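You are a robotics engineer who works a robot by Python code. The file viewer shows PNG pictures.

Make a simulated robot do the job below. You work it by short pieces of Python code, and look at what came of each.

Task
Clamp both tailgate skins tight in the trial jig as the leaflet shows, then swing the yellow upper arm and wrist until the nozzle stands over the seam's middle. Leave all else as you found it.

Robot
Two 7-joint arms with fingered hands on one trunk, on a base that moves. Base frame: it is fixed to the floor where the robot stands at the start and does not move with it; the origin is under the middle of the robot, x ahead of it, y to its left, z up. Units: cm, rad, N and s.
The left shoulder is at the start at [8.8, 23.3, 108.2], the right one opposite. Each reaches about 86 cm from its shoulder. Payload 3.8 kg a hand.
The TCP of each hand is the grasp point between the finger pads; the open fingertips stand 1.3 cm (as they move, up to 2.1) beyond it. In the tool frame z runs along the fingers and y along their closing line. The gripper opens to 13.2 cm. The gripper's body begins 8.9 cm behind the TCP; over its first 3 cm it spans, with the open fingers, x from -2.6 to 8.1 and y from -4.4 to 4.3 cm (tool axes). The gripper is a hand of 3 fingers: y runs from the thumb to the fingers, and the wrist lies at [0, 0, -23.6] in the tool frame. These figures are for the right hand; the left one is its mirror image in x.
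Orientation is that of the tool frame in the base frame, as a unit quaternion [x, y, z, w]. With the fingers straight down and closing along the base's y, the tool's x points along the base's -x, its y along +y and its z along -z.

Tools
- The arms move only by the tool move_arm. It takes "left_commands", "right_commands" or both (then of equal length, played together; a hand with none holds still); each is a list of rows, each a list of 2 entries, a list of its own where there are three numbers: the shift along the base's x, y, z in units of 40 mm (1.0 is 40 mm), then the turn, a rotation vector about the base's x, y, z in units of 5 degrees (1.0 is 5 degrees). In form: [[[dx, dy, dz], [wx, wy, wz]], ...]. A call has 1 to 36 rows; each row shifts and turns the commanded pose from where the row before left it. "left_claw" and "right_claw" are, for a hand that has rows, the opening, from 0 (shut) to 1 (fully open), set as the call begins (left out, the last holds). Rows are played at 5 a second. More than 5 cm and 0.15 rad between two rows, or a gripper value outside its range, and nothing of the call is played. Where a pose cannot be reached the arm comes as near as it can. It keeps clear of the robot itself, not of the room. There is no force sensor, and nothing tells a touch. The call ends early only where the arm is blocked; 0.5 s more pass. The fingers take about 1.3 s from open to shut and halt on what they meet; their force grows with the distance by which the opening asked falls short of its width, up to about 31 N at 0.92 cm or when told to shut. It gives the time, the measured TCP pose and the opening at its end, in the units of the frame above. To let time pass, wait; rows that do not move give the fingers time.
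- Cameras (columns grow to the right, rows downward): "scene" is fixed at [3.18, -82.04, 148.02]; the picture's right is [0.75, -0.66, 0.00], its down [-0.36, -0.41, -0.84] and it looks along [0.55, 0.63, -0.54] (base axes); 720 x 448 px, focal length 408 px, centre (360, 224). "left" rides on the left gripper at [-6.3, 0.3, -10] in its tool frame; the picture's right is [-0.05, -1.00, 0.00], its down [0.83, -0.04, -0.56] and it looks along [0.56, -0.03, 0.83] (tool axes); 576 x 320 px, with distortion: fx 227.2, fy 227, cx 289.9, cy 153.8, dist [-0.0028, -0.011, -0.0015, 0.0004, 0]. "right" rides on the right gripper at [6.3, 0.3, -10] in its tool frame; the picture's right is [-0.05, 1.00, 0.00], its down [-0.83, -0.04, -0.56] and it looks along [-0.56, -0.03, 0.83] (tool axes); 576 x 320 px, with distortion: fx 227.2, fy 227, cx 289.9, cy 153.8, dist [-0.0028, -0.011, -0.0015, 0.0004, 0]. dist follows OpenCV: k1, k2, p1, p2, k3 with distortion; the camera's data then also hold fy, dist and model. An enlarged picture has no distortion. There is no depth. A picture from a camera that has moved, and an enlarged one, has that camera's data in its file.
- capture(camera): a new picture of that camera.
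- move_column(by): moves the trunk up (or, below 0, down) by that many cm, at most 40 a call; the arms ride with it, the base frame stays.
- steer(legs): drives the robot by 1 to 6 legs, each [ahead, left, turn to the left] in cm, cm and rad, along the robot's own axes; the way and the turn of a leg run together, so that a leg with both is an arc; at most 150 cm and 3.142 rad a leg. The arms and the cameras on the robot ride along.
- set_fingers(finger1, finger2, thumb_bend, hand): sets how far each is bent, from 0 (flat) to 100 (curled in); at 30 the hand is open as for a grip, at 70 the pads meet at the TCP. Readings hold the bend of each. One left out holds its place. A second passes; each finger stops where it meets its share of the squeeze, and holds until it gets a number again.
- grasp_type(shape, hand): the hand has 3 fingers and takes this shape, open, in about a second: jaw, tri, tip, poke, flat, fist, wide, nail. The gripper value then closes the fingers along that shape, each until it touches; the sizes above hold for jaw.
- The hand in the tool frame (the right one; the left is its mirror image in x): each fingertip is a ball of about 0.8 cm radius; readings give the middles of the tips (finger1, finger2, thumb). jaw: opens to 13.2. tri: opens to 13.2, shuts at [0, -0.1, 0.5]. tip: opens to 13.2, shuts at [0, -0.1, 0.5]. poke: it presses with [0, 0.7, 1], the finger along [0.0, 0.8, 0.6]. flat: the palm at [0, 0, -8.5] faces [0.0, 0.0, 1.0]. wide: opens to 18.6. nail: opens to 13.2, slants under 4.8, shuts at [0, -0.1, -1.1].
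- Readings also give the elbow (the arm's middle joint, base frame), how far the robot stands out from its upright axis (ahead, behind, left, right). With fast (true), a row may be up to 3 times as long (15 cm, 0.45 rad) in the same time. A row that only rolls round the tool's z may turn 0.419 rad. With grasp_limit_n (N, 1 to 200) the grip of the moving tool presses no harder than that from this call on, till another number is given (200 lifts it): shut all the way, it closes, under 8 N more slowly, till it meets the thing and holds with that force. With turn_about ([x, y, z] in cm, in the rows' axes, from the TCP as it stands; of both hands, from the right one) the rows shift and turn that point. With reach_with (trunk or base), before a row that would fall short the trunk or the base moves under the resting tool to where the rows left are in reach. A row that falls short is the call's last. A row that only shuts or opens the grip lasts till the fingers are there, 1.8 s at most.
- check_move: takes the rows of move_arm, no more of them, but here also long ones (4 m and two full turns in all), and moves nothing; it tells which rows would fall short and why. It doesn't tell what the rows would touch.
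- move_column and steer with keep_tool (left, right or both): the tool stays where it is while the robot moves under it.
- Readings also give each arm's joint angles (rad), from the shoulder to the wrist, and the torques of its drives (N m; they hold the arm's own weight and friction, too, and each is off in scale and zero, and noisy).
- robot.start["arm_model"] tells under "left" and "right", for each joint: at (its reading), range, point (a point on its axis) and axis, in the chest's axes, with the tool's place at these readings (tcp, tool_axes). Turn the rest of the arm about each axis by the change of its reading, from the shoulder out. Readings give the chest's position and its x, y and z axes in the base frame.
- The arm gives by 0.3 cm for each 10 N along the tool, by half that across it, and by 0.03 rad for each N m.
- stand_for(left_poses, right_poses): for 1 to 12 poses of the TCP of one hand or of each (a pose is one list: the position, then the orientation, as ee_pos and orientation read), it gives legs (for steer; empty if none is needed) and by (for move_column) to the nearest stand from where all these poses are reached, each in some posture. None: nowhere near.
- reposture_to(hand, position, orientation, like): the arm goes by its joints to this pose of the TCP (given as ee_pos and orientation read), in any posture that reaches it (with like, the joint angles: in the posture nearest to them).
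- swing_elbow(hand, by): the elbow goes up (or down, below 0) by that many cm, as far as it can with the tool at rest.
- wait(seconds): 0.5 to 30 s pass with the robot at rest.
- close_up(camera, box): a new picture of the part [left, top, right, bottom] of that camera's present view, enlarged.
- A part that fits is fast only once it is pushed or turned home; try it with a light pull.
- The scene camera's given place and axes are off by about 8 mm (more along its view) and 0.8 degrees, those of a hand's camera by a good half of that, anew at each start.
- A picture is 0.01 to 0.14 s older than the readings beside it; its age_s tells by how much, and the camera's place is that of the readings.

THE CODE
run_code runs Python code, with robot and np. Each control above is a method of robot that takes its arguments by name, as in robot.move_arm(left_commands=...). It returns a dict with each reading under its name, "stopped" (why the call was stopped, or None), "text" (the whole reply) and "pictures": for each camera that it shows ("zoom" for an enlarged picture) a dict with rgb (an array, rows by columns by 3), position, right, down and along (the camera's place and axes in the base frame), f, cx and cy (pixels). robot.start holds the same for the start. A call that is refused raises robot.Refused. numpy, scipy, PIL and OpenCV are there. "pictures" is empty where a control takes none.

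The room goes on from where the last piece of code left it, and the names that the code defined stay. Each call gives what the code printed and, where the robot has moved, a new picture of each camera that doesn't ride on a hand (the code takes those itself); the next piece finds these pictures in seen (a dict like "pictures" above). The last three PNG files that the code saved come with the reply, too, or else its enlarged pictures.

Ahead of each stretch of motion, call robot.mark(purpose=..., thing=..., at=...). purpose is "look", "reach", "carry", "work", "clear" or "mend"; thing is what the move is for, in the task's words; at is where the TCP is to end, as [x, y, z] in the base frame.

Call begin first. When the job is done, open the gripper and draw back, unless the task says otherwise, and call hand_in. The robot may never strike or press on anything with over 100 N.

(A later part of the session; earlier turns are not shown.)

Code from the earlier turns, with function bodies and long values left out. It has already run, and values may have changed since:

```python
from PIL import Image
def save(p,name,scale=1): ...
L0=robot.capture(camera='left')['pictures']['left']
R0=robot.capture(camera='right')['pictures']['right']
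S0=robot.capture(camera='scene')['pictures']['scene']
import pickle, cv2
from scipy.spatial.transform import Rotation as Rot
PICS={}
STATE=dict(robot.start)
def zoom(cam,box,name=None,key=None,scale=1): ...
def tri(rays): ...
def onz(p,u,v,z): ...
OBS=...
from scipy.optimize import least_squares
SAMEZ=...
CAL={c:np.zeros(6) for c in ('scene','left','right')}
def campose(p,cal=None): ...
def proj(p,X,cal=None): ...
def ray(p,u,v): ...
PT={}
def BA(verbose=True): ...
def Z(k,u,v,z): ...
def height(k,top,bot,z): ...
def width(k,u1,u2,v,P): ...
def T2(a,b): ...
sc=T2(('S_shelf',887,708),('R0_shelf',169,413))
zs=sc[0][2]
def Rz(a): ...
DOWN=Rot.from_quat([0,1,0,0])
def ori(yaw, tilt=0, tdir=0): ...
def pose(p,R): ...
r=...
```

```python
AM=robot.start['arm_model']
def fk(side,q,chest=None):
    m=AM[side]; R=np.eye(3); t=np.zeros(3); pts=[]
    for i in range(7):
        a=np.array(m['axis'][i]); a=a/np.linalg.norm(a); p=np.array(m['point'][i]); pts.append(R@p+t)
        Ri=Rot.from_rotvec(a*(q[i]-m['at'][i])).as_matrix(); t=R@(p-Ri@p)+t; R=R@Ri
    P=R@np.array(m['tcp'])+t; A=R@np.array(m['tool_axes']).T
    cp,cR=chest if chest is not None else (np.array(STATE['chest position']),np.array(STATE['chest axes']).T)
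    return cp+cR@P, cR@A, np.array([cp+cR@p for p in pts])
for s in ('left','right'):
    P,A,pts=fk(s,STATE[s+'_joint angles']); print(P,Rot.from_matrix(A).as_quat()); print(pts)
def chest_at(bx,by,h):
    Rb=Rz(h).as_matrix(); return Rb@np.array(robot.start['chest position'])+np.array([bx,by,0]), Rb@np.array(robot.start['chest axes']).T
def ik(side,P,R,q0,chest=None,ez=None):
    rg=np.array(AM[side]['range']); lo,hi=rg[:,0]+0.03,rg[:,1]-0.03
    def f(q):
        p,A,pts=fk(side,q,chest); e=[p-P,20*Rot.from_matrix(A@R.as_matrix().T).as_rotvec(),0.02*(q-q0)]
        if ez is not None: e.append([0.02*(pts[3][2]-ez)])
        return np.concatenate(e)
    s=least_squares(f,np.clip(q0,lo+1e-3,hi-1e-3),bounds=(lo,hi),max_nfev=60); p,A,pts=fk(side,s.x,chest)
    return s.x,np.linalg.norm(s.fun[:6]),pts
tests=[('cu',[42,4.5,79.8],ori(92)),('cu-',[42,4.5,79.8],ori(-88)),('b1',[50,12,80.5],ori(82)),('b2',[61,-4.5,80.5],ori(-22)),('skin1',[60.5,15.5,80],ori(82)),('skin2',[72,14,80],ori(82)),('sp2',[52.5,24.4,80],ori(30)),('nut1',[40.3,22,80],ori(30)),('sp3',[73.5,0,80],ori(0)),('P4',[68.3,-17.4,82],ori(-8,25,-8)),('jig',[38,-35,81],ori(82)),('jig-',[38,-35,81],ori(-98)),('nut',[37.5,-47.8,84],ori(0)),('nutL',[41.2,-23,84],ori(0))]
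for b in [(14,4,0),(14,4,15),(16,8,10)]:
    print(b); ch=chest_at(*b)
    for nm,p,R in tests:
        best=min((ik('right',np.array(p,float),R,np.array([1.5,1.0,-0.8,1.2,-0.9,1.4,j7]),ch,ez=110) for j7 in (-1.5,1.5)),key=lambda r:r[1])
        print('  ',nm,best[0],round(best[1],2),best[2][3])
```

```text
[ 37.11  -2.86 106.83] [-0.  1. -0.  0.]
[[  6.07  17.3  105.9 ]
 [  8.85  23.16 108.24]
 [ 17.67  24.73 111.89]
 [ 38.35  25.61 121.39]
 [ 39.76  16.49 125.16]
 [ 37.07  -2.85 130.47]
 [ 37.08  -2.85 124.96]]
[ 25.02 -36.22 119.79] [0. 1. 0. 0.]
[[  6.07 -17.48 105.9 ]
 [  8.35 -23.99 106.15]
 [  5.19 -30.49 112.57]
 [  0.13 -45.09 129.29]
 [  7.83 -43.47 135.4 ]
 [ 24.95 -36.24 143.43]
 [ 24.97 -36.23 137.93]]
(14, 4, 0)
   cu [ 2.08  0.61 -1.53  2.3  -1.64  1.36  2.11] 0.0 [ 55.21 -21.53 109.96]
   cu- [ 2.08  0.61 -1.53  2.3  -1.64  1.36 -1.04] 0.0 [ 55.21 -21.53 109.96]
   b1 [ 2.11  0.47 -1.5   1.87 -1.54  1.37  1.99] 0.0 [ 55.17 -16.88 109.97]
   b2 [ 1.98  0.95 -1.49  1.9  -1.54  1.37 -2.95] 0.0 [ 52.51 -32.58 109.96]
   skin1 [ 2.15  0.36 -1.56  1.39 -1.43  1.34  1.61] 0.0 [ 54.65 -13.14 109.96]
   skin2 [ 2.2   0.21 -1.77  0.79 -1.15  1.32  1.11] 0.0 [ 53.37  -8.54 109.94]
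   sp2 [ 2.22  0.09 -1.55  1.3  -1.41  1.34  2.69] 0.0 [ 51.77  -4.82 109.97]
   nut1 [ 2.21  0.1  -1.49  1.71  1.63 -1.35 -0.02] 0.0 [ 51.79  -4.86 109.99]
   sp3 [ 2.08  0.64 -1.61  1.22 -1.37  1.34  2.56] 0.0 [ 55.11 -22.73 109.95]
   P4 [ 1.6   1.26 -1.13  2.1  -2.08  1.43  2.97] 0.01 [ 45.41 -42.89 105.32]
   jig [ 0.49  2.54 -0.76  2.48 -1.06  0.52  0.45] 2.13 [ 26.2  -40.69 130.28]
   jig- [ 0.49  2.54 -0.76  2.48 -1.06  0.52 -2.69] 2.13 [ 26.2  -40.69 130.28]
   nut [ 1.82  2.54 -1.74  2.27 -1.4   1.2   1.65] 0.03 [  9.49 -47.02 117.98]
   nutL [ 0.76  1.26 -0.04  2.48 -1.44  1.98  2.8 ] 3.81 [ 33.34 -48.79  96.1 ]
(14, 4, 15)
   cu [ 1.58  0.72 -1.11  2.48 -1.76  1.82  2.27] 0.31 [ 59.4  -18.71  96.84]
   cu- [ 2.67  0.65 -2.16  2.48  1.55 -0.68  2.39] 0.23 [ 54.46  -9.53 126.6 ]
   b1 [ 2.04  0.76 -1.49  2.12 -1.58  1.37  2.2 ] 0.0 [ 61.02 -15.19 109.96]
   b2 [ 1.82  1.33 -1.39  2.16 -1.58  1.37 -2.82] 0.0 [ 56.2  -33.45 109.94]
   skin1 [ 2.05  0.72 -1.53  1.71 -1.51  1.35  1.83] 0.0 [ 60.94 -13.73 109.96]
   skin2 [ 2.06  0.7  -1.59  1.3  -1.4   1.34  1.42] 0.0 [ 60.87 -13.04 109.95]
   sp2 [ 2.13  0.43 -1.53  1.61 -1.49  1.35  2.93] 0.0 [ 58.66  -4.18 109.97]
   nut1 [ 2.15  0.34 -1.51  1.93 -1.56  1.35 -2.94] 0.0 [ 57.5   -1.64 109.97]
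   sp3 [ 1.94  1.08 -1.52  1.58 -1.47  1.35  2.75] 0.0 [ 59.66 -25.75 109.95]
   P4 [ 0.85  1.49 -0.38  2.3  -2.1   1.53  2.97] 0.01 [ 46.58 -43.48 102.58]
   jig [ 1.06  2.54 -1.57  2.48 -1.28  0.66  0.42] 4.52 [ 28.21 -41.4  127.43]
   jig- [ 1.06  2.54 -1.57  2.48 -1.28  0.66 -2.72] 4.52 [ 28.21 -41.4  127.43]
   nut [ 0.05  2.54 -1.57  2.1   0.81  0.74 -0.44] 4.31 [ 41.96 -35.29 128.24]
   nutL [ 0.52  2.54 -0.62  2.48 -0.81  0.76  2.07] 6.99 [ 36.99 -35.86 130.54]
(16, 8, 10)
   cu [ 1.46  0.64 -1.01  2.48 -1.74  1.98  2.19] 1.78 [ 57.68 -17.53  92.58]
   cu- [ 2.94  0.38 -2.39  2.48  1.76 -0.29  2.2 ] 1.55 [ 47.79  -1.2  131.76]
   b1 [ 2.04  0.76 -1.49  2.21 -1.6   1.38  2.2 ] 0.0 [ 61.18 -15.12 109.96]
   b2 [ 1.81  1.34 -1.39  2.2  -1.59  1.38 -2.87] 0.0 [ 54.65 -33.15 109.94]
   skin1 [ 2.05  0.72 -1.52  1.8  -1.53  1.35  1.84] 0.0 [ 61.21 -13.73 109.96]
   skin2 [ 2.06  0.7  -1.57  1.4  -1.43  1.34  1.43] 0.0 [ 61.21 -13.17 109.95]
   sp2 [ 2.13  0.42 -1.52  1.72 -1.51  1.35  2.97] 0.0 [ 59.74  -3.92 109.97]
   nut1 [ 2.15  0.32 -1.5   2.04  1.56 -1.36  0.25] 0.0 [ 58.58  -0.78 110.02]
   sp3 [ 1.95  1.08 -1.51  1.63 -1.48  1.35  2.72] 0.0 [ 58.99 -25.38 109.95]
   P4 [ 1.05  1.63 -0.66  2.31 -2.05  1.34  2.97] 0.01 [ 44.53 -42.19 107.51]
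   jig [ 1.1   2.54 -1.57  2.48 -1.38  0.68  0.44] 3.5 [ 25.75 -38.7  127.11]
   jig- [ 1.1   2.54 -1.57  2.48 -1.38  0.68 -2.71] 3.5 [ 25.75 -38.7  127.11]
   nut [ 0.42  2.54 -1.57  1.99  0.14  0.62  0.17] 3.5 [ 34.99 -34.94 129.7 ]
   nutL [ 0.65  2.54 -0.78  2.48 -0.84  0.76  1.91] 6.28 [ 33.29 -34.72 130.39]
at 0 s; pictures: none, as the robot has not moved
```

```python
import time
def ikm(side,P,R,q0,chest=None,ez=None,w=1.0):
    rg=np.array(AM[side]['range']); lo,hi=rg[:,0],rg[:,1]; Rm=R.as_matrix()
    def f(q):
        p,A,pts=fk(side,q,chest); m=np.minimum(q-lo,hi-q)[:6]
        e=[p-P,20*Rot.from_matrix(A@Rm.T).as_rotvec(),0.5*w*np.maximum(0,0.5-m)]
        if ez is not None: e.append([0.003*(pts[3][2]-ez)])
        return np.concatenate(e)
    s=least_squares(f,q0,max_nfev=25); p,A,pts=fk(side,s.x,chest)
    return s.x,np.linalg.norm(s.fun[:6]),pts,np.minimum(s.x-lo,hi-s.x)[:6].min()
tests=[('cu',[42,4.5,79.8],ori(92)),('skin2',[72,14,80],ori(82)),('sp2',[52.5,24.4,80],ori(82)),('nut1',[40.3,22,80],ori(82)),('sp3',[73.5,0,80],ori(82)),('P1',[53.5,-15,82],ori(-8,25,-8)),('pinNL',[36,-31,83],ori(-8,25,-8)),('jig',[38,-35,81],ori(82)),('jigup',[38,-35,90],ori(82)),('nut',[37.5,-47.8,84],ori(82)),('nutL',[41.2,-23,84],ori(82)),('nut4',[36,-13.6,80],ori(82))]
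t0=time.time()
for b in [(0,0,0),(6,0,0),(8,6,0),(8,12,0),(10,12,-8),(12,12,-15),(6,12,0)]:
    ch=chest_at(*b); out=[]
    for nm,p,R in tests:
        q,e,pts,m=ikm('right',np.array(p,float),R,np.array([1.8,1.2,-1.3,1.8,-1.5,1.4,1.5]),ch,ez=112)
        out.append(f"{nm}:{m:.2f}"+(f"!{e:.1f}" if e>0.15 else ''))
    print(b,' '.join(out))
print(time.time()-t0)
```

```text
(0, 0, 0) cu:0.73 skin2:0.15!7.3 sp2:0.11!1.6 nut1:0.44 sp3:0.16!4.2 P1:0.42 pinNL:-0.17 jig:0.28 jigup:0.30 nut:0.47 nutL:0.27 nut4:0.15
(6, 0, 0) cu:0.54 skin2:0.16!3.9 sp2:0.24 nut1:0.44 sp3:0.17!0.6 P1:0.21 pinNL:-0.38 jig:0.08 jigup:0.08 nut:0.30 nutL:0.06 nut4:-0.04
(8, 6, 0) cu:0.32 skin2:0.17!0.8 sp2:0.54 nut1:0.61 sp3:0.52 P1:0.09 pinNL:-0.33 jig:0.09 jigup:0.11 nut:0.23 nutL:0.03 nut4:-0.17
(8, 12, 0) cu:0.19 skin2:0.50 sp2:0.68 nut1:0.62 sp3:0.65 P1:0.10 pinNL:-0.16 jig:0.24 jigup:0.22 nut:0.25 nutL:0.11 nut4:-0.16
(10, 12, -8) cu:0.25 skin2:0.23 sp2:0.57 nut1:0.63 sp3:0.52 P1:0.13 pinNL:-0.17 jig:0.26 jigup:0.27 nut:0.40 nutL:0.13 nut4:-0.13
(12, 12, -15) cu:0.29 skin2:0.17!0.8 sp2:0.43 nut1:0.51 sp3:0.50 P1:0.17 pinNL:-0.16 jig:0.33 jigup:0.32 nut:0.50 nutL:0.14 nut4:-0.10
(6, 12, 0) cu:0.25 skin2:0.19!0.2 sp2:0.73 nut1:0.67 sp3:0.50 P1:0.17 pinNL:-0.13 jig:0.29 jigup:0.28 nut:0.31 nutL:0.19 nut4:-0.10
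2.6188857555389404
at 0 s; pictures: none, as the robot has not moved
```

```python
zoom('left',[0,60,320,320],'a.png','L0_floor',2)
zoom('scene',[130,20,370,230],'b.png','S_left',2)
zoom('right',[440,140,576,320],'c.png','R0_panel',2)
```

```text
at 0 s; pictures: a.png, b.png, c.png
```

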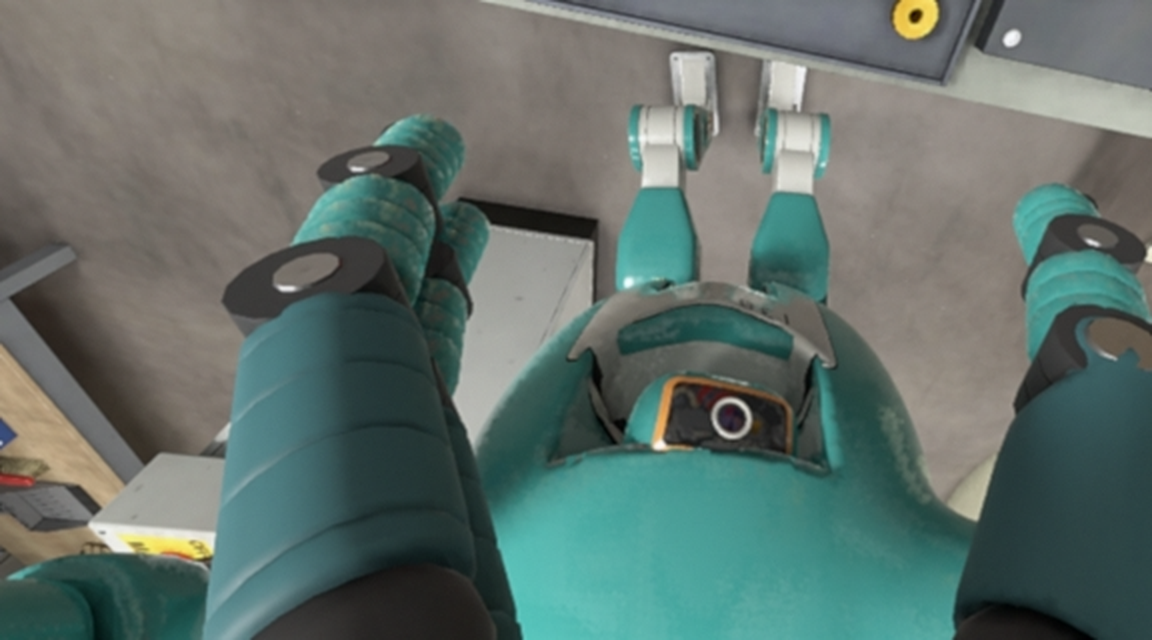

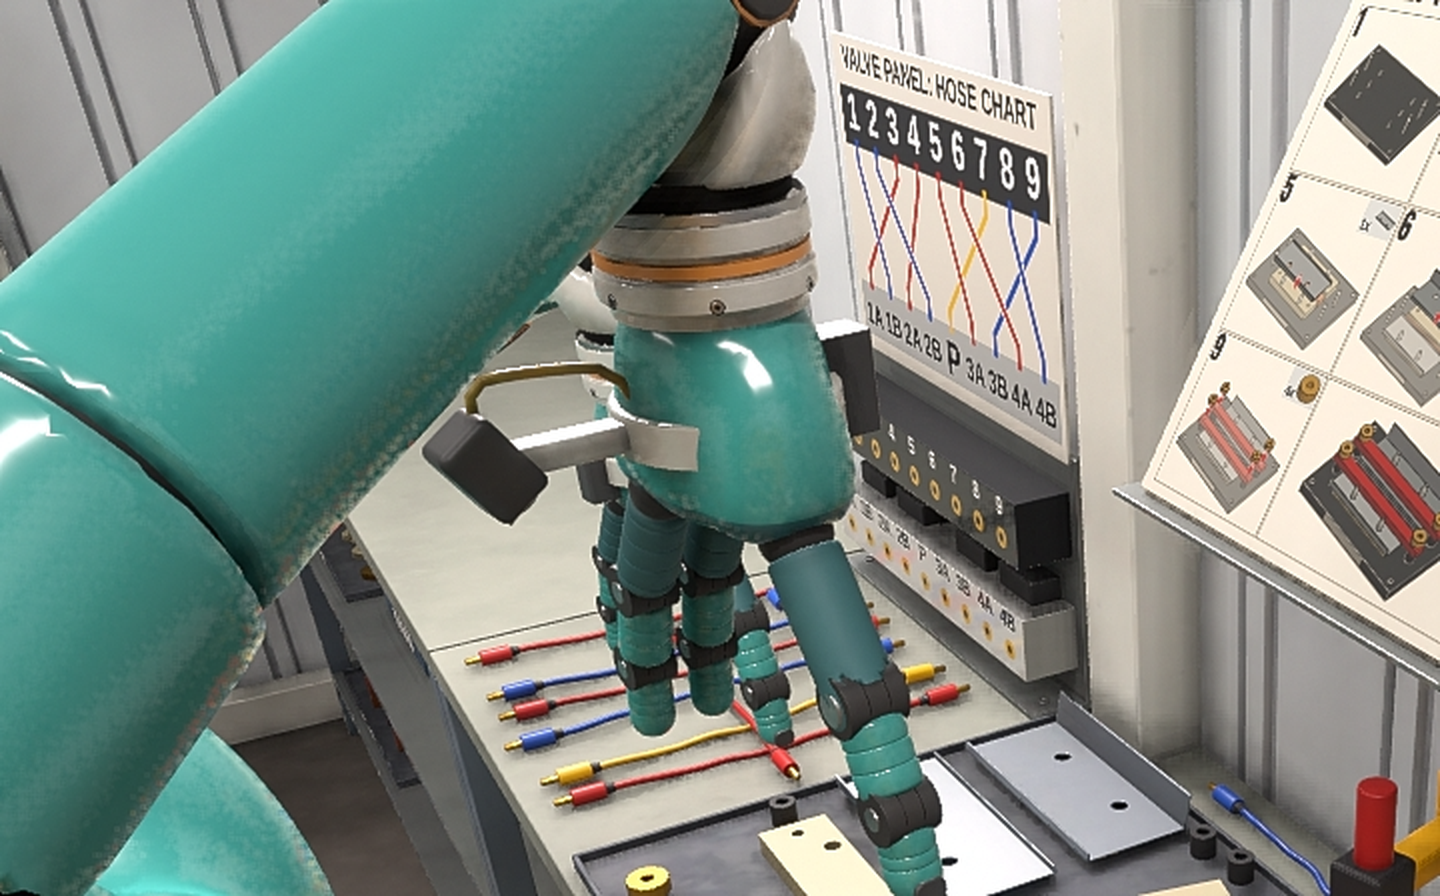

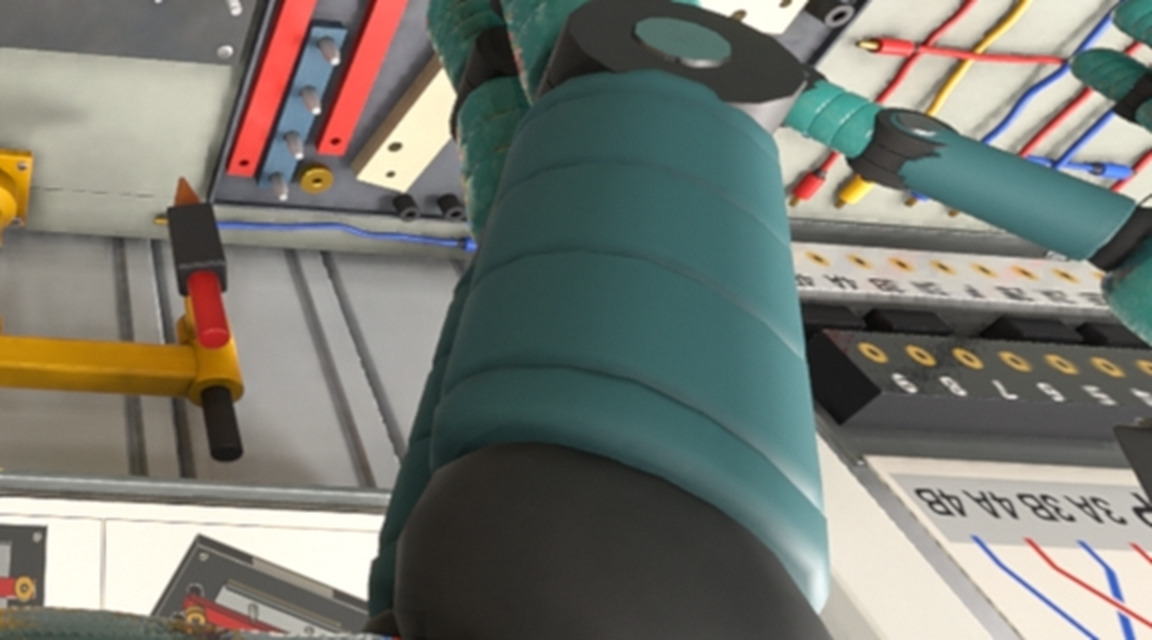

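```python
from scipy.spatial.transform import Slerp
from scipy.interpolate import PchipInterpolator
CMD={s:[np.array(STATE[s+'_ee_pos'],float),Rot.from_quat(STATE[s+'_orientation'])] for s in ('left','right')}
def upd(r,show=True):
    for k,v in r.items():
        if k not in('pictures','text'): STATE[k]=v
    if show: st(r)
    return r
def meas(s='right'): return np.array(STATE[s+'_ee_pos'],float),Rot.from_quat(STATE[s+'_orientation'])
def st(r=None):
    p,R=meas(); e=(R*CMD['right'][1].inv()).as_rotvec()
    print('t',STATE['t'],'stop',None if r is None else r.get('stopped'),'pos',p,'err',p-CMD['right'][0],np.degrees(e),'open',STATE['right_opening'],'\n  q',STATE['right_joint angles'],'elb',STATE['right_elbow'],'chest',STATE['chest position'],'\n  tips',STATE['right_fingertips'],'bend',STATE['right_bend'],'tau',STATE['right_joint torques'])
def sync(s='right'): CMD[s]=list(meas(s))
def path(start,wps,v=3.5,w=0.12,n=None,ease=True):
    P=[start[0]]+[np.array(a[0],float) for a in wps]; Rs=[start[1]]
    for a in wps: Rs.append(a[1] if a[1] is not None else Rs[-1])
    d=np.array([max(np.linalg.norm(P[i+1]-P[i])/v,(Rs[i+1]*Rs[i].inv()).magnitude()/w,1e-3) for i in range(len(wps))])
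    s=np.r_[0,np.cumsum(d)]; fp=PchipInterpolator(s,np.array(P)); fr=Slerp(s,Rot.concatenate(Rs))
    auto=n is None
    if auto: n=max(1,int(np.ceil(s[-1]+(2 if ease and s[-1]>1.5 else 0))))
    while True:
        sp=np.ones(n)
        if ease and n>=4: sp[0]=sp[-1]=0.35; sp[1]=sp[-2]=0.75
        t=np.clip(np.cumsum(sp)/sp.sum()*s[-1],0,s[-1]); out=[(fp(x),fr(x)) for x in t]
        pr=[tuple(start)]+out
        ok=all(np.linalg.norm(b[0]-a[0])<4.9 and (b[1]*a[1].inv()).magnitude()<max(0.148,w*1.15) for a,b in zip(pr,pr[1:]))
        if ok or not auto: return out
        n+=1
def rows(start,poses):
    out=[];p,R=start
    for q,S in poses:
        out.append([[float(x) for x in (q-p)/4],[float(x) for x in np.degrees((S*R.inv()).as_rotvec())/5]]); p,R=q,S
    return out
def go(wps,claw=None,v=3.5,w=0.12,hold=0,left=None,show=True,ease=True,**kw):
    ps=path(CMD['right'],wps,v,w,ease=ease); ps+= [ps[-1]]*hold; r=None
    pl=path(CMD['left'],left,n=len(ps)) if left else None
    for i in range(0,len(ps),36):
        a=dict(right_commands=rows(CMD['right'],ps[i:i+36]),**kw)
        if claw is not None: a['right_claw']=float(claw)
        if pl: a['left_commands']=rows(CMD['left'],pl[i:i+36])
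        r=robot.move_arm(**a); CMD['right']=list(ps[i:i+36][-1])
        if pl: CMD['left']=list(pl[i:i+36][-1])
        upd(r,False)
        if r.get('stopped'): print('STOPPED',r['text'][:600]); break
    if show: st(r)
    return r
def chk(wps,v=3.5,w=0.12):
    ps=path(CMD['right'],wps,v,w); k=max(1,int(np.ceil(len(ps)/36))); ps=ps[::-1][::k][::-1]
    print(robot.check_move(right_commands=rows(CMD['right'],ps))['text'])
robot.mark(purpose='reach',thing='copper backing bar',at=[42.2,4.5,86])
r=robot.steer(legs=[[7.5,12.7,0]]); print(r['text']); upd(r,False); sync('left'); sync('right')
chk([([40,-10,104],ori(50)),([42.2,2,88],ori(91.8))])
```

```text
t: 2.1
left_ee_pos: [44.58, 9.92, 106.8]
left_orientation: [0.001, 1.0, 0.0, 0.001]
left_opening: 13.21
left_shape: jaw
left_bend: [30.0, 30.0, 30.0]
left_fingertips: [[-1.17, 7.42, 0.47], [1.21, 7.36, 0.5], [0.0, -7.56, 0.42]]
left_joint angles: [2.384, 0.688, -1.061, 1.749, -1.11, 1.836, 0.138]
left_joint torques: [18.22, 6.48, 4.59, -2.2, 0.14, -0.01, -0.18]
left_elbow: [45.93, 38.3, 121.51]
right_ee_pos: [32.31, -23.47, 119.65]
right_orientation: [0.001, 1.0, 0.0, 0.0]
right_opening: 13.19
right_shape: jaw
right_bend: [30.0, 30.0, 30.0]
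right_fingertips: [[1.22, 7.42, 0.48], [-1.23, 7.4, 0.5], [0.01, -7.6, 0.47]]
right_joint angles: [1.216, 2.56, -0.12, 1.827, -0.534, 1.976, 1.97]
right_joint torques: [0.21, 4.86, 2.94, -3.98, 0.02, 0.04, -0.01]
right_elbow: [7.53, -32.43, 129.32]
trunk travel left (down, up): [-36.9, 11.3]
robot x, y, heading: [7.1, 12.79, -0.003]
stands out: [45.8, 28.0, 31.8, 52.6]
chest position: [11.77, 12.66, 106.69]
chest axes: [[0.8877, -0.0014, -0.4605], [0.0013, 1.0, -0.0005], [0.4605, -0.0002, 0.8877]]
right hand would fall short: row 14, 15, 16 (row 14: the arm would meet the other arm; short by 0.7 cm and 0.017 rad; the last pose is in reach with the trunk moved by -5.0 cm; with reach_with the robot looks for a place from which the rows are in reach)
right fingertips at the last pose, as now bent (base frame): [[34.9, 0.6, 87.6], [34.9, 3.0, 87.6], [49.8, 2.3, 87.7]]
at 2 s; pictures: scene
```

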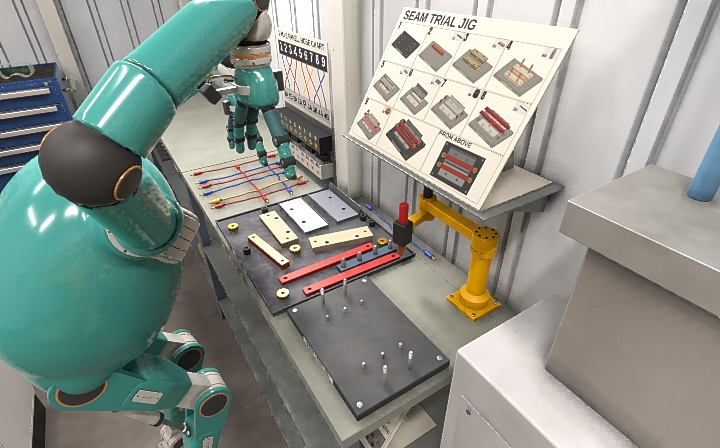

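```python
def snap(key,cam='right',box=None,z=3):
    W,H=(720,448) if cam=='scene' else (576,320)
    if box is None: box=[0,0,W,H]
    tw,th=W/z,H/z; nx=int(np.ceil((box[2]-box[0]-1)/(tw*0.94))) if box[2]-box[0]>tw+1 else 1; ny=int(np.ceil((box[3]-box[1]-1)/(th*0.94))) if box[3]-box[1]>th+1 else 1
    xs=np.linspace(box[0],max(box[0],box[2]-tw),nx); ys=np.linspace(box[1],max(box[1],box[3]-th),ny)
    ts=[zoom(cam,[min(x,W-tw),min(y,H-th),min(x,W-tw)+tw,min(y,H-th)+th]) for y in ys for x in xs]
    f=ts[0]['f']; x0=min(-t['cx']/t['f'] for t in ts); x1=max((W-t['cx'])/t['f'] for t in ts); y0=min(-t['cy']/t['f'] for t in ts); y1=max((H-t['cy'])/t['f'] for t in ts)
    w,h=int(round((x1-x0)*f)),int(round((y1-y0)*f)); cx,cy=-x0*f,-y0*f
    acc=np.zeros((h,w,3),np.float32); ws=np.zeros((h,w),np.float32)+1e-6
    wt=np.outer(np.minimum(np.arange(H)+1,H-np.arange(H)).clip(0,20),np.minimum(np.arange(W)+1,W-np.arange(W)).clip(0,20)).astype(np.float32)
    for t in ts:
        s=f/t['f']; M=np.array([[s,0,cx-0.5-s*(t['cx']-0.5)],[0,s,cy-0.5-s*(t['cy']-0.5)]])
        ww=cv2.warpAffine(wt,M,(w,h)); acc+=cv2.warpAffine(t['rgb'].astype(np.float32),M,(w,h),borderMode=cv2.BORDER_REPLICATE)*ww[...,None]; ws+=ww
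    p=dict(ts[0]); p.update(rgb=(acc/ws[...,None]).clip(0,255).astype(np.uint8),f=f,cx=cx,cy=cy,state={k:STATE[k] for k in STATE if k.startswith(('right_','left_','chest'))},cmd=list(CMD['right']))
    PICS[key]=p; return p
def show(key,name='a.png',crop=None,scale=1,pts=None,curves=None,gamma=1):
    p=PICS[key]; im=p['rgb']; x0,y0=0,0
    if gamma!=1: im=(255*(im/255.)**gamma).astype(np.uint8)
    if crop is not None: x0,y0,x1,y1=[int(c) for c in crop]; x0=max(x0,0);y0=max(y0,0); im=im[y0:y1,x0:x1]
    im=np.ascontiguousarray(cv2.resize(im,None,fx=scale,fy=scale,interpolation=cv2.INTER_CUBIC if scale>=1 else cv2.INTER_AREA))
    T=lambda uv:(np.atleast_2d(uv)-[x0,y0])*scale-0.5
    for n,X in (pts or {}).items():
        o,R=campose(p)
        if ((np.array(X)-o)@R)[2]<1: continue
        u,v=T(proj(p,X))[0]
        if 0<=u<im.shape[1] and 0<=v<im.shape[0]:
            cv2.drawMarker(im,(int(round(u)),int(round(v))),(0,255,0),cv2.MARKER_CROSS,7,1); cv2.putText(im,n,(int(u)+8,int(v)-8),0,0.4,(0,255,255),1)
    for c in (curves or []):
        uv=T(proj(p,c))
        for u,v in uv:
            if 0<=u<im.shape[1]-1 and 0<=v<im.shape[0]-1: im[int(round(v)),int(round(u))]=(0,255,0)
    Image.fromarray(im).save(name)
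t0=time.time(); p=snap('R1'); print(p['rgb'].shape,p['f'],p['position'],time.time()-t0); show('R1','a.png',pts=PT,scale=0.9)
p=snap('L1','left',[0,0,576,106]); print(p['position']); show('L1','b.png',pts=PT,scale=0.9)
zoom('scene',[265,180,385,255],'c.png','S_skins',2)
```

```text
(938, 1696, 3) 612.4 [ 26.19 -22.98 129.77] 7.520394563674927
[ 50.78  10.37 116.9 ]
at 2 s; pictures: a.png, b.png, c.png
```

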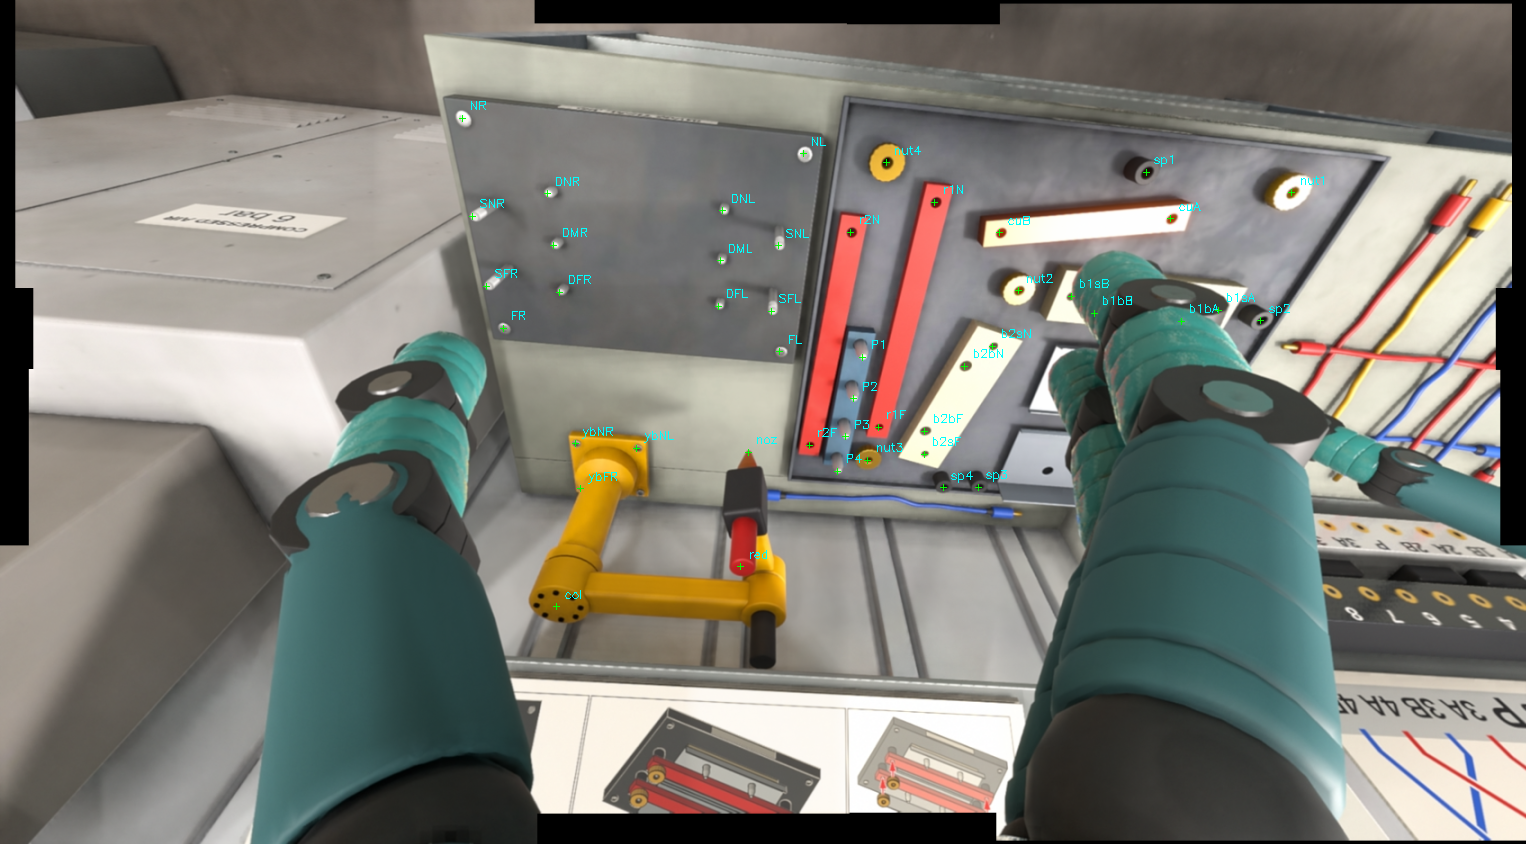

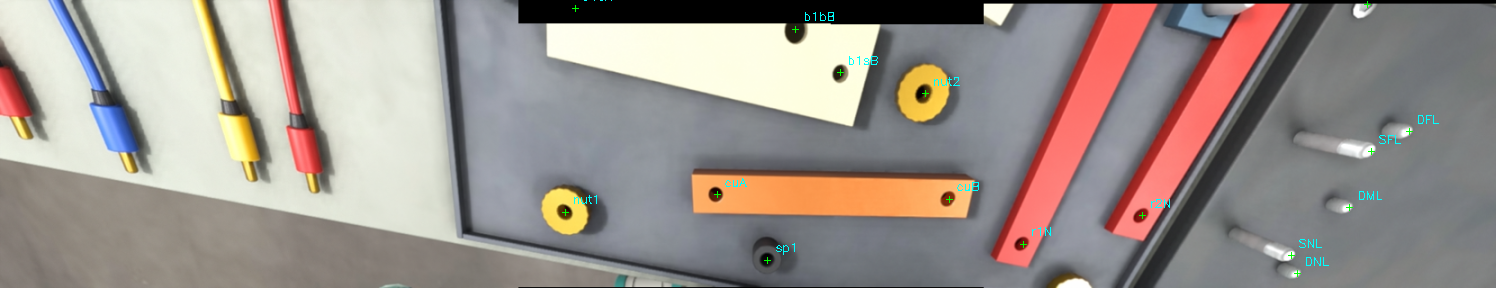

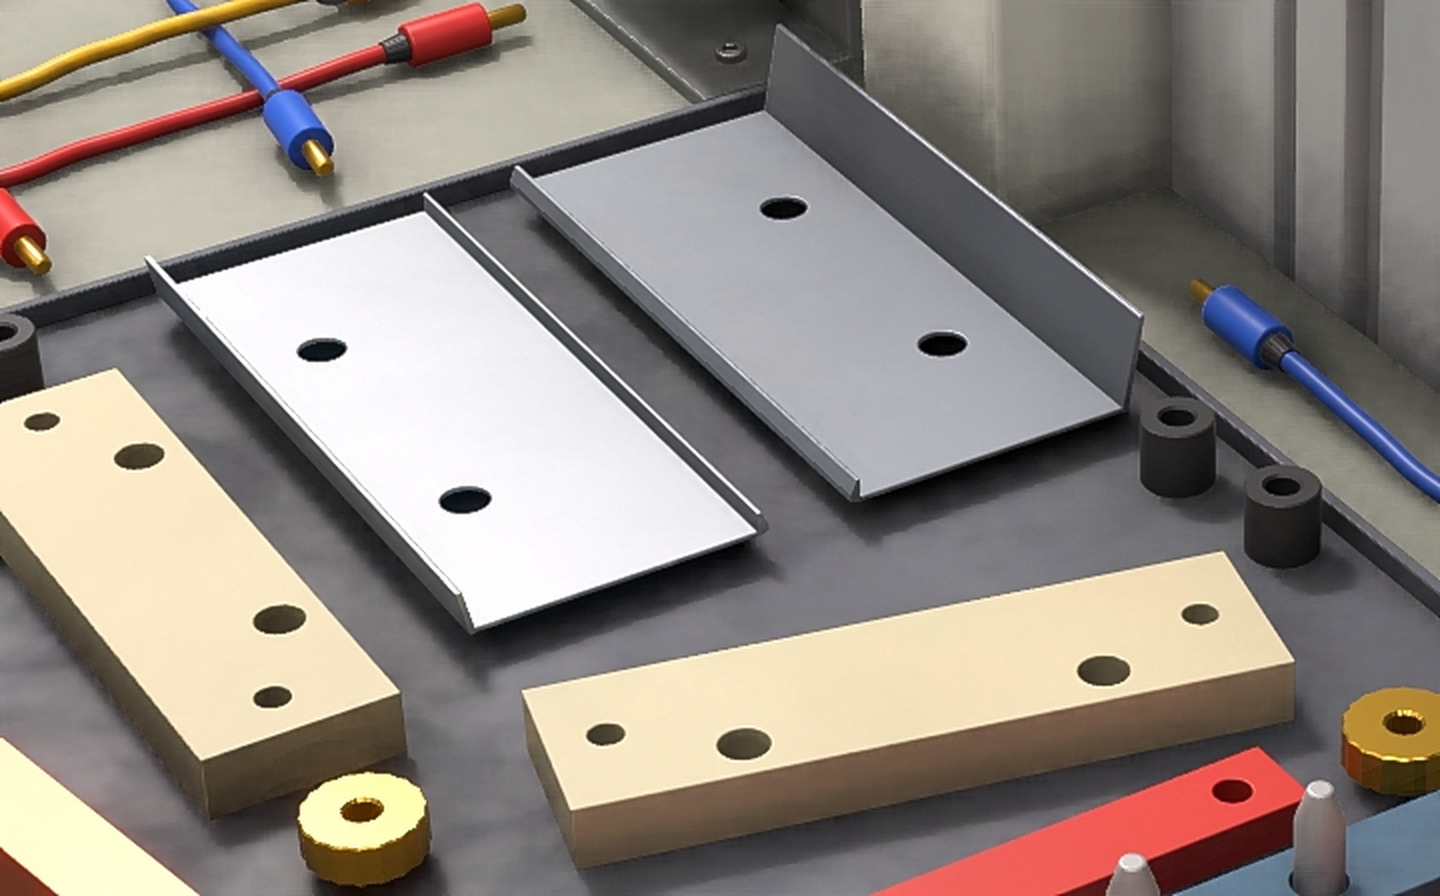

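```python
from scipy.ndimage import map_coordinates, gaussian_filter
def circ(C,r,n=40,R=None):
    a=np.linspace(0,2*np.pi,n,endpoint=False); q=np.stack([r*np.cos(a),r*np.sin(a),0*a],1)
    return np.array(C)+(q if R is None else q@R.T)
def gray(p):
    if '_g' not in p: p['_g']=gaussian_filter(p['rgb'].astype(np.float32),(0.7,0.7,0))
    return p['_g']
def samp(p,uv):
    g=gray(p); uv=np.asarray(uv)
    return np.stack([map_coordinates(g[...,c],[uv[...,1]-0.5,uv[...,0]-0.5],order=1,mode='nearest') for c in range(3)],-1)
def fitcirc(p,C,r,search=0.3,sign=1):
    o,R=campose(p); dep=((np.array(C)-o)@R)[2]
    if dep<3: return None
    uv=proj(p,circ(C,r)); c=proj(p,C); H,W=p['rgb'].shape[:2]
    if uv.min()<3 or uv[:,0].max()>W-3 or uv[:,1].max()>H-3: return None
    t=np.roll(uv,-1,0)-np.roll(uv,1,0); n=np.stack([t[:,1],-t[:,0]],1); n/=np.linalg.norm(n,axis=1)[:,None]
    if np.sum(n*(uv-c))<0: n=-n
    S=max(2,search*p['f']/dep); stp=max(0.5,S/12); g=np.arange(-S,S+1e-6,stp); D=np.stack(np.meshgrid(g,g),-1).reshape(-1,2); h=max(1.2,stp)
    Q=uv[None]+D[:,None]; e=sign*(samp(p,Q+h*n)-samp(p,Q-h*n)).mean(-1); sc=np.sign(e)*np.sqrt(np.abs(e)); d=D[sc.mean(1).argmax()]
    rad=np.linalg.norm(uv-c,axis=1).mean(); k=max(1.5,min(0.25*rad,5)); ss=np.arange(-k,k+.01,0.2); dr=0
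    for it in range(2):
        Q=(uv+d+dr*n)[:,None]+ss[None,:,None]*n[:,None]; e=sign*(samp(p,Q+0.8*n[:,None])-samp(p,Q-0.8*n[:,None])).mean(-1)
        off=ss[e.argmax(1)]; A=np.c_[n,np.ones(len(n))]; s=least_squares(lambda x:A@x-off,np.zeros(3),loss='cauchy',f_scale=0.4); d=d+s.x[:2]; dr+=s.x[2]
    return dict(uv=c+d,d=d,r=r*(1+dr/rad),con=float(np.median(e.max(1))),inl=float(np.mean(np.abs(s.fun)<0.6)))
RAD={**{n:(0.47,1) for n in('cuA','cuB')},**{n:(0.45,1) for n in('b1sA','b1sB','b2sN','b2sF','r1N','r1F','r2N','r2F')},**{n:(0.65,1) for n in('b1bA','b1bB','b2bN','b2bF')},**{f'sp{i}':(0.5,1) for i in range(1,5)},**{f'nut{i}':(0.47,1) for i in range(1,5)},**{n:(0.6,-1) for n in('NL','NR','FL','FR')},**{n:(0.67,1) for n in('k1A','k1B','k2A','k2B')}}
GONE=set()
def auto(key,names=None,search=0.3,store=True,verbose=True):
    p=PICS[key]; out=[]
    for n in (names or RAD):
        if n not in PT or (n in GONE and not names): continue
        f=fitcirc(p,PT[n],RAD[n][0],search,RAD[n][1])
        if f is None: continue
        ok=f['inl']>0.72 and f['con']>7 and abs(f['r']/RAD[n][0]-1)<0.2
        if ok and store: OBS.setdefault(key,{})[n]=tuple(2*f['uv'])
        if ok or names: out.append(f"{n}{'' if ok else '?'}({f['d'][0]:.1f},{f['d'][1]:.1f},r{f['r']:.2f})")
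    if verbose: print(key,' '.join(out))
OBS['S_skins']=dict(k1A=(322,349),k1B=(465,499),k2A=(783,208),k2B=(942,344))
for n,uv in OBS['S_skins'].items(): PT[n]=Z('S_skins',*uv,78.5)
for k in ['S_jig','S_t1','S_t2','S_t3','S_skins','R0_jig','R0_t1','R0_t2','L0_jig','L0_t1','L0_t2','R1','L1']: auto(k)
print(fitcirc(PICS['R1'],PT['k2B'],0.67,1.2))
```

```text
S_jig r1N(0.0,0.1,r0.46) r2N(0.0,0.3,r0.46) nut4(0.2,0.2,r0.45) NL(-0.1,-0.5,r0.57) NR(0.3,0.3,r0.58) FL(-0.4,-0.2,r0.56) FR(0.2,0.3,r0.59)
S_t1 cuA(-0.0,0.3,r0.46) cuB(0.2,0.1,r0.46) b1sA(0.0,0.3,r0.45) b1sB(0.3,0.7,r0.45) b2sN(0.2,0.4,r0.45) b1bA(0.3,0.6,r0.64) b1bB(0.4,0.8,r0.64) b2bN(0.2,0.3,r0.64) sp1(0.5,-0.2,r0.52) sp2(-0.0,-0.1,r0.50) nut1(0.1,0.2,r0.49) nut2(0.1,0.3,r0.49)
S_t2 b2sN(0.2,0.4,r0.45) b2sF(0.3,0.8,r0.45) r1F(0.2,0.6,r0.47) b2bN(0.2,0.2,r0.64) b2bF(0.1,0.3,r0.64) sp3(-0.5,0.7,r0.45) sp4(0.2,1.1,r0.45) nut2(0.1,0.3,r0.49) nut3(0.4,1.6,r0.43) k2A(0.2,0.2,r0.65) k2B(0.1,0.2,r0.66)
S_t3 cuB(0.1,0.1,r0.45) b1sB(0.2,0.5,r0.44) b2sN(0.2,0.3,r0.45) b2sF(0.1,0.6,r0.44) r1N(0.1,0.0,r0.48) r1F(0.2,0.4,r0.46) r2N(0.1,0.4,r0.48) r2F(0.2,0.7,r0.46) b1bB(0.3,0.5,r0.63) b2bN(0.1,0.2,r0.64) b2bF(0.1,0.3,r0.63) nut2(0.1,0.4,r0.48) nut3(0.3,1.3,r0.43) nut4(0.0,0.2,r0.49) NL(0.1,-0.6,r0.58) FL(-0.1,-0.1,r0.58)
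S_skins b1sA(0.1,0.2,r0.45) b1sB(0.3,0.6,r0.45) b2sN(0.2,0.4,r0.45) b2sF(0.2,0.7,r0.45) r1F(0.2,0.7,r0.47) b1bA(0.2,0.6,r0.64) b1bB(0.3,0.7,r0.64) b2bN(0.1,0.3,r0.64) b2bF(0.1,0.4,r0.64) sp3(-0.7,0.7,r0.45) sp4(0.2,1.2,r0.45) nut2(-0.0,0.2,r0.49) nut3(0.5,1.6,r0.43) k1A(-0.1,0.5,r0.66) k1B(-0.0,0.5,r0.67) k2A(0.3,0.1,r0.65) k2B(0.1,0.1,r0.66)
R0_jig r2N(0.1,0.4,r0.44) nut4(0.1,0.6,r0.46) NL(0.7,0.8,r0.58) NR(-0.2,0.8,r0.59) FL(0.4,0.7,r0.59) FR(-0.0,0.6,r0.60)
R0_t1 b2sF(-0.0,0.2,r0.42) r1F(0.4,0.2,r0.44) r2F(0.2,0.2,r0.42) b2bF(0.2,0.3,r0.61) sp3(1.0,-0.2,r0.42) sp4(0.4,-0.2,r0.42) nut3(0.2,-0.3,r0.40) FL(0.5,0.7,r0.58)
R0_t2 cuA(0.4,0.4,r0.44) b1sA(0.0,0.3,r0.43) b1bA(-0.7,0.7,r0.64) sp1(-0.0,0.9,r0.50) sp2(0.6,0.4,r0.48) nut1(0.0,0.3,r0.46)
L0_jig r2N(0.2,0.6,r0.46) NL(-0.0,0.6,r0.57) NR(-0.3,0.7,r0.58)
L0_t1 cuA(-0.1,0.3,r0.46) sp1(0.2,0.0,r0.51) nut1(0.1,0.2,r0.50)
L0_t2 cuB(0.0,0.5,r0.45) r1N(-0.1,0.4,r0.47) r2N(0.1,0.9,r0.47) nut4(0.1,0.5,r0.49) NL(0.0,0.6,r0.57)
R1 cuA(1.5,0.2,r0.44) cuB(1.5,0.4,r0.44) b2sN(0.8,-0.0,r0.41) b2sF(0.8,-0.4,r0.40) r1N(1.6,0.5,r0.45) r1F(1.4,-0.2,r0.41) r2N(1.5,0.3,r0.45) r2F(1.2,-0.3,r0.42) b2bN(1.0,-0.1,r0.61) b2bF(1.1,-0.2,r0.60) sp1(1.2,0.7,r0.49) sp2(1.4,0.0,r0.47) sp3(1.7,-0.7,r0.42) sp4(1.3,-0.7,r0.41) nut1(1.1,0.0,r0.47) nut2(1.2,-0.1,r0.45) nut3(1.3,-0.6,r0.38) nut4(1.5,0.5,r0.47) NL(1.8,0.8,r0.60) NR(1.7,0.6,r0.57) FL(1.5,0.1,r0.60) FR(1.6,-0.0,r0.59) k2B(-3.4,-0.6,r0.61)
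L1 cuA(-1.7,0.0,r0.45) cuB(-1.7,-0.3,r0.46) b1sB(0.1,1.0,r0.44) r1N(-1.6,-0.3,r0.46) r2N(-1.8,-0.0,r0.46) sp1(-0.9,-0.1,r0.48) nut1(-1.0,0.1,r0.49) nut2(-1.5,0.1,r0.48)
{'uv': array([1164.15,  523.08]), 'd': array([-3.35, -0.66]), 'r': np.float64(0.6081837705325407), 'con': 85.28598022460938, 'inl': 1.0}
at 2 s; pictures: none, as the robot has not moved
```

```python
from scipy.sparse import lil_matrix
ST={}
def skey(p): return (p['cam'],)+tuple(np.round(p['position'],2))+tuple(np.round(p['along'],4))
def campose(p,cal=None,stc=None):
    cal=CAL[p['cam']] if cal is None else cal
    if stc is None: stc=ST.get(skey(p),np.zeros(6))
    if '_R' not in p:
        R=np.stack([p['right'],p['down'],p['along']],1); U,_,Vt=np.linalg.svd(R); p['_R']=U@Vt
    R=p['_R']
    return np.array(p['position'])+R@cal[:3]+stc[:3], Rot.from_rotvec(stc[3:]).as_matrix()@R@Rot.from_rotvec(cal[3:]).as_matrix()
def proj(p,X,cal=None,stc=None):
    o,R=campose(p,cal,stc); c=(np.atleast_2d(X)-o)@R
    return np.squeeze(np.stack([p['f']*c[:,0]/c[:,2]+p['cx'],p['f']*c[:,1]/c[:,2]+p['cy']],1))
DIST=[('cuA','cuB',15),('b1sA','b1sB',15),('b2sN','b2sF',15),('r1N','r1F',25),('r2N','r2F',25),('b1bA','b1bB',9),('b2bN','b2bF',9),('k1A','k1B',9),('k2A','k2B',9),('DNL','DNR',15),('DML','DMR',15),('DFL','DFR',15),('SNL','SNR',25),('SFL','SFR',25)]
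SAMEZ+= [['k1A','k1B'],['k2A','k2B']]
def BA(verbose=True):
    names=sorted({n for o in OBS.values() for n in o}); idx={n:i for i,n in enumerate(names)}
    for n in names:
        if n not in PT:
            rs=[ray(PICS[k],o[n][0]/2,o[n][1]/2) for k,o in OBS.items() if n in o]
            PT[n]=tri(rs)[0] if len({tuple(r[0]) for r in rs})>1 else rs[0][0]+rs[0][1]*(80-rs[0][0][2])/rs[0][1][2]
    cams=['scene','left','right']; sts=sorted({skey(PICS[k]) for k in OBS if PICS[k]['cam']!='scene' and OBS[k]}); si={s:i for i,s in enumerate(sts)}; n0=18+6*len(sts)
    X0=np.array([PT[n] for n in names]); ks=[k for k in OBS if OBS[k]]
    pre={k:([idx[n] for n in OBS[k]],np.array(list(OBS[k].values()))/2,np.array([0.3 if n in RAD else 0.7 for n in OBS[k]])[:,None],si.get(skey(PICS[k])),cams.index(PICS[k]['cam'])) for k in ks}
    def res(x,split=False):
        X=x[n0:].reshape(-1,3); out=[]; per={}
        for k in ks:
            ii,uv,sg,s,c=pre[k]; stc=np.zeros(6) if s is None else x[18+6*s:24+6*s]
            e=proj(PICS[k],X[ii],x[6*c:6*c+6],stc).reshape(-1,2)-uv; per[k]=e; out.append((e/sg).ravel())
        out.append(x[:18]/np.array([.6]*3+[.01]*3+([.3]*3+[.006]*3)*2))
        out.append(x[18:n0]/np.tile([.06]*3+[.0012]*3,len(sts)))
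        for g in SAMEZ:
            zz=X[[idx[n] for n in g if n in idx],2]; out.append((zz-zz.mean())/0.015)
        out.append([(np.linalg.norm(X[idx[a]]-X[idx[b]])-d)/0.02 for a,b,d in DIST if a in idx and b in idx])
        out.append((X-X0).ravel()/30)
        return per if split else np.concatenate(out)
    x=np.concatenate([CAL[c] for c in cams]+[ST.get(s,np.zeros(6)) for s in sts]+[X0.ravel()])
    s=least_squares(res,x,loss='soft_l1',x_scale='jac',max_nfev=12)
    for i,c in enumerate(cams): CAL[c]=s.x[6*i:6*i+6]
    for q in sts: ST[q]=s.x[18+6*si[q]:24+6*si[q]]
    for n in names: PT[n]=s.x[n0+3*idx[n]:n0+3+3*idx[n]]
    if verbose:
        for c in cams: print(c,CAL[c][:3],np.degrees(CAL[c][3:]))
        print({k:round(float(np.sqrt((e**2).mean())),2) for k,e in res(s.x,True).items()})
        if verbose>1:
            for q in sts: print(q[0],np.array(q[1:4]),ST[q][:3],np.degrees(ST[q][3:]))
BA(2)
for n in ['cuA','cuB','DML','DMR','k1A','k2B','NL','sp1','nut2']: print(n,PT[n])
def yawof(a,b): d=np.array(a)-np.array(b); return np.degrees(np.arctan2(d[1],d[0]))
c=(PT['cuA']+PT['cuB'])/2; y=yawof(PT['cuA'],PT['cuB']); print(c,y)
robot.mark(purpose='reach',thing='copper backing bar',at=[c[0],c[1],85])
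r=go([([40,-14,106],ori(45)),([c[0],c[1]-2,91],ori(y-5)),([c[0],c[1],85],ori(y))],claw=0.33,left=[([46,34,108],Rz(20)*DOWN),([42,52,108],Rz(35)*DOWN),([42,53,108],Rz(35)*DOWN)])
print(STATE['left_ee_pos'],STATE['left_elbow'])
p=snap('R2'); show('R2','a.png',pts=PT,scale=0.8); auto('R2',search=0.4)
```

```text
scene [-0.17  0.54  0.04] [-0.41 -0.9   0.19]
left [ 0.15 -0.17 -0.02] [-0.38  0.34  0.13]
right [ 0.15  0.01 -0.23] [-0.27  0.02 -0.11]
{'S_jig': 0.26, 'R0_jig': 0.49, 'L0_jig': 0.37, 'S_t1': 0.06, 'S_t2': 0.1, 'S_t3': 0.17, 'R0_t1': 0.28, 'R0_t2': 0.18, 'L0_t1': 0.08, 'L0_t2': 0.08, 'S_arm': 0.35, 'R0_arm': 0.28, 'S_skins': 0.11, 'R1': 0.69, 'L1': 0.1}
left [ 43.27  -2.45 116.94] [ 0.01  0.02 -0.01] [-0.   -0.01  0.02]
left [ 50.78  10.37 116.9 ] [ 0.01 -0.02  0.02] [-0.05 -0.   -0.  ]
right [ 18.71 -35.85 129.82] [-0.    0.01 -0.01] [-0.01  0.01 -0.  ]
right [ 26.19 -22.98 129.77] [-0.03 -0.08  0.04] [-0.03 -0.01 -0.02]
cuA [41.95 12.03 80.08]
cuB [42.44 -2.97 80.08]
DML [ 43.43 -28.41  80.98]
DMR [ 41.22 -43.25  80.98]
k1A [60.04 20.3  78.5 ]
k2B [73.01  9.19 78.5 ]
NL [ 34.94 -20.59  79.96]
sp1 [37.86  8.48 80.24]
nut2 [48.25 -0.13 79.89]
[42.19  4.53 80.08] 91.85886317449638
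t 5.9 stop None pos [42.24  0.9  93.36] err [ 0.05 -3.63  8.36] [  0.    -0.16 -10.94] open 4.37 
  q [-0.674, 2.562, 1.534, 2.194, -1.141, 1.386, 1.616] elb [36.2, -27.97, 121.46] chest [11.76, 12.62, 106.66] 
  tips [[1.18, 2.96, 0.53], [-1.22, 3.04, 0.48], [-0.01, -3.09, 0.43]] bend [57.0, 57.0, 57.0] tau [9.45, -1.89, 4.62, -2.29, 0.06, -0.03, -0.04]
[42.66, 47.15, 108.06] [23.48, 65.96, 118.02]
R2 cuA(-7.9,-6.0,r0.46) cuB(-11.9,-12.0,r0.47) b1sA(-7.6,-4.0,r0.45) b2sN(-13.9,-10.6,r0.46) b1bA(-8.1,-4.6,r0.64) b2bN(-15.7,-11.9,r0.65) b2bF(-19.8,-12.8,r0.65) sp1(-7.7,-7.3,r0.52) sp2(-7.1,-3.5,r0.49) nut1(-6.2,-4.4,r0.48) nut2(-12.0,-9.9,r0.51) k1A(-9.9,-7.6,r0.66)
at 6 s; pictures: scene, a.png
```

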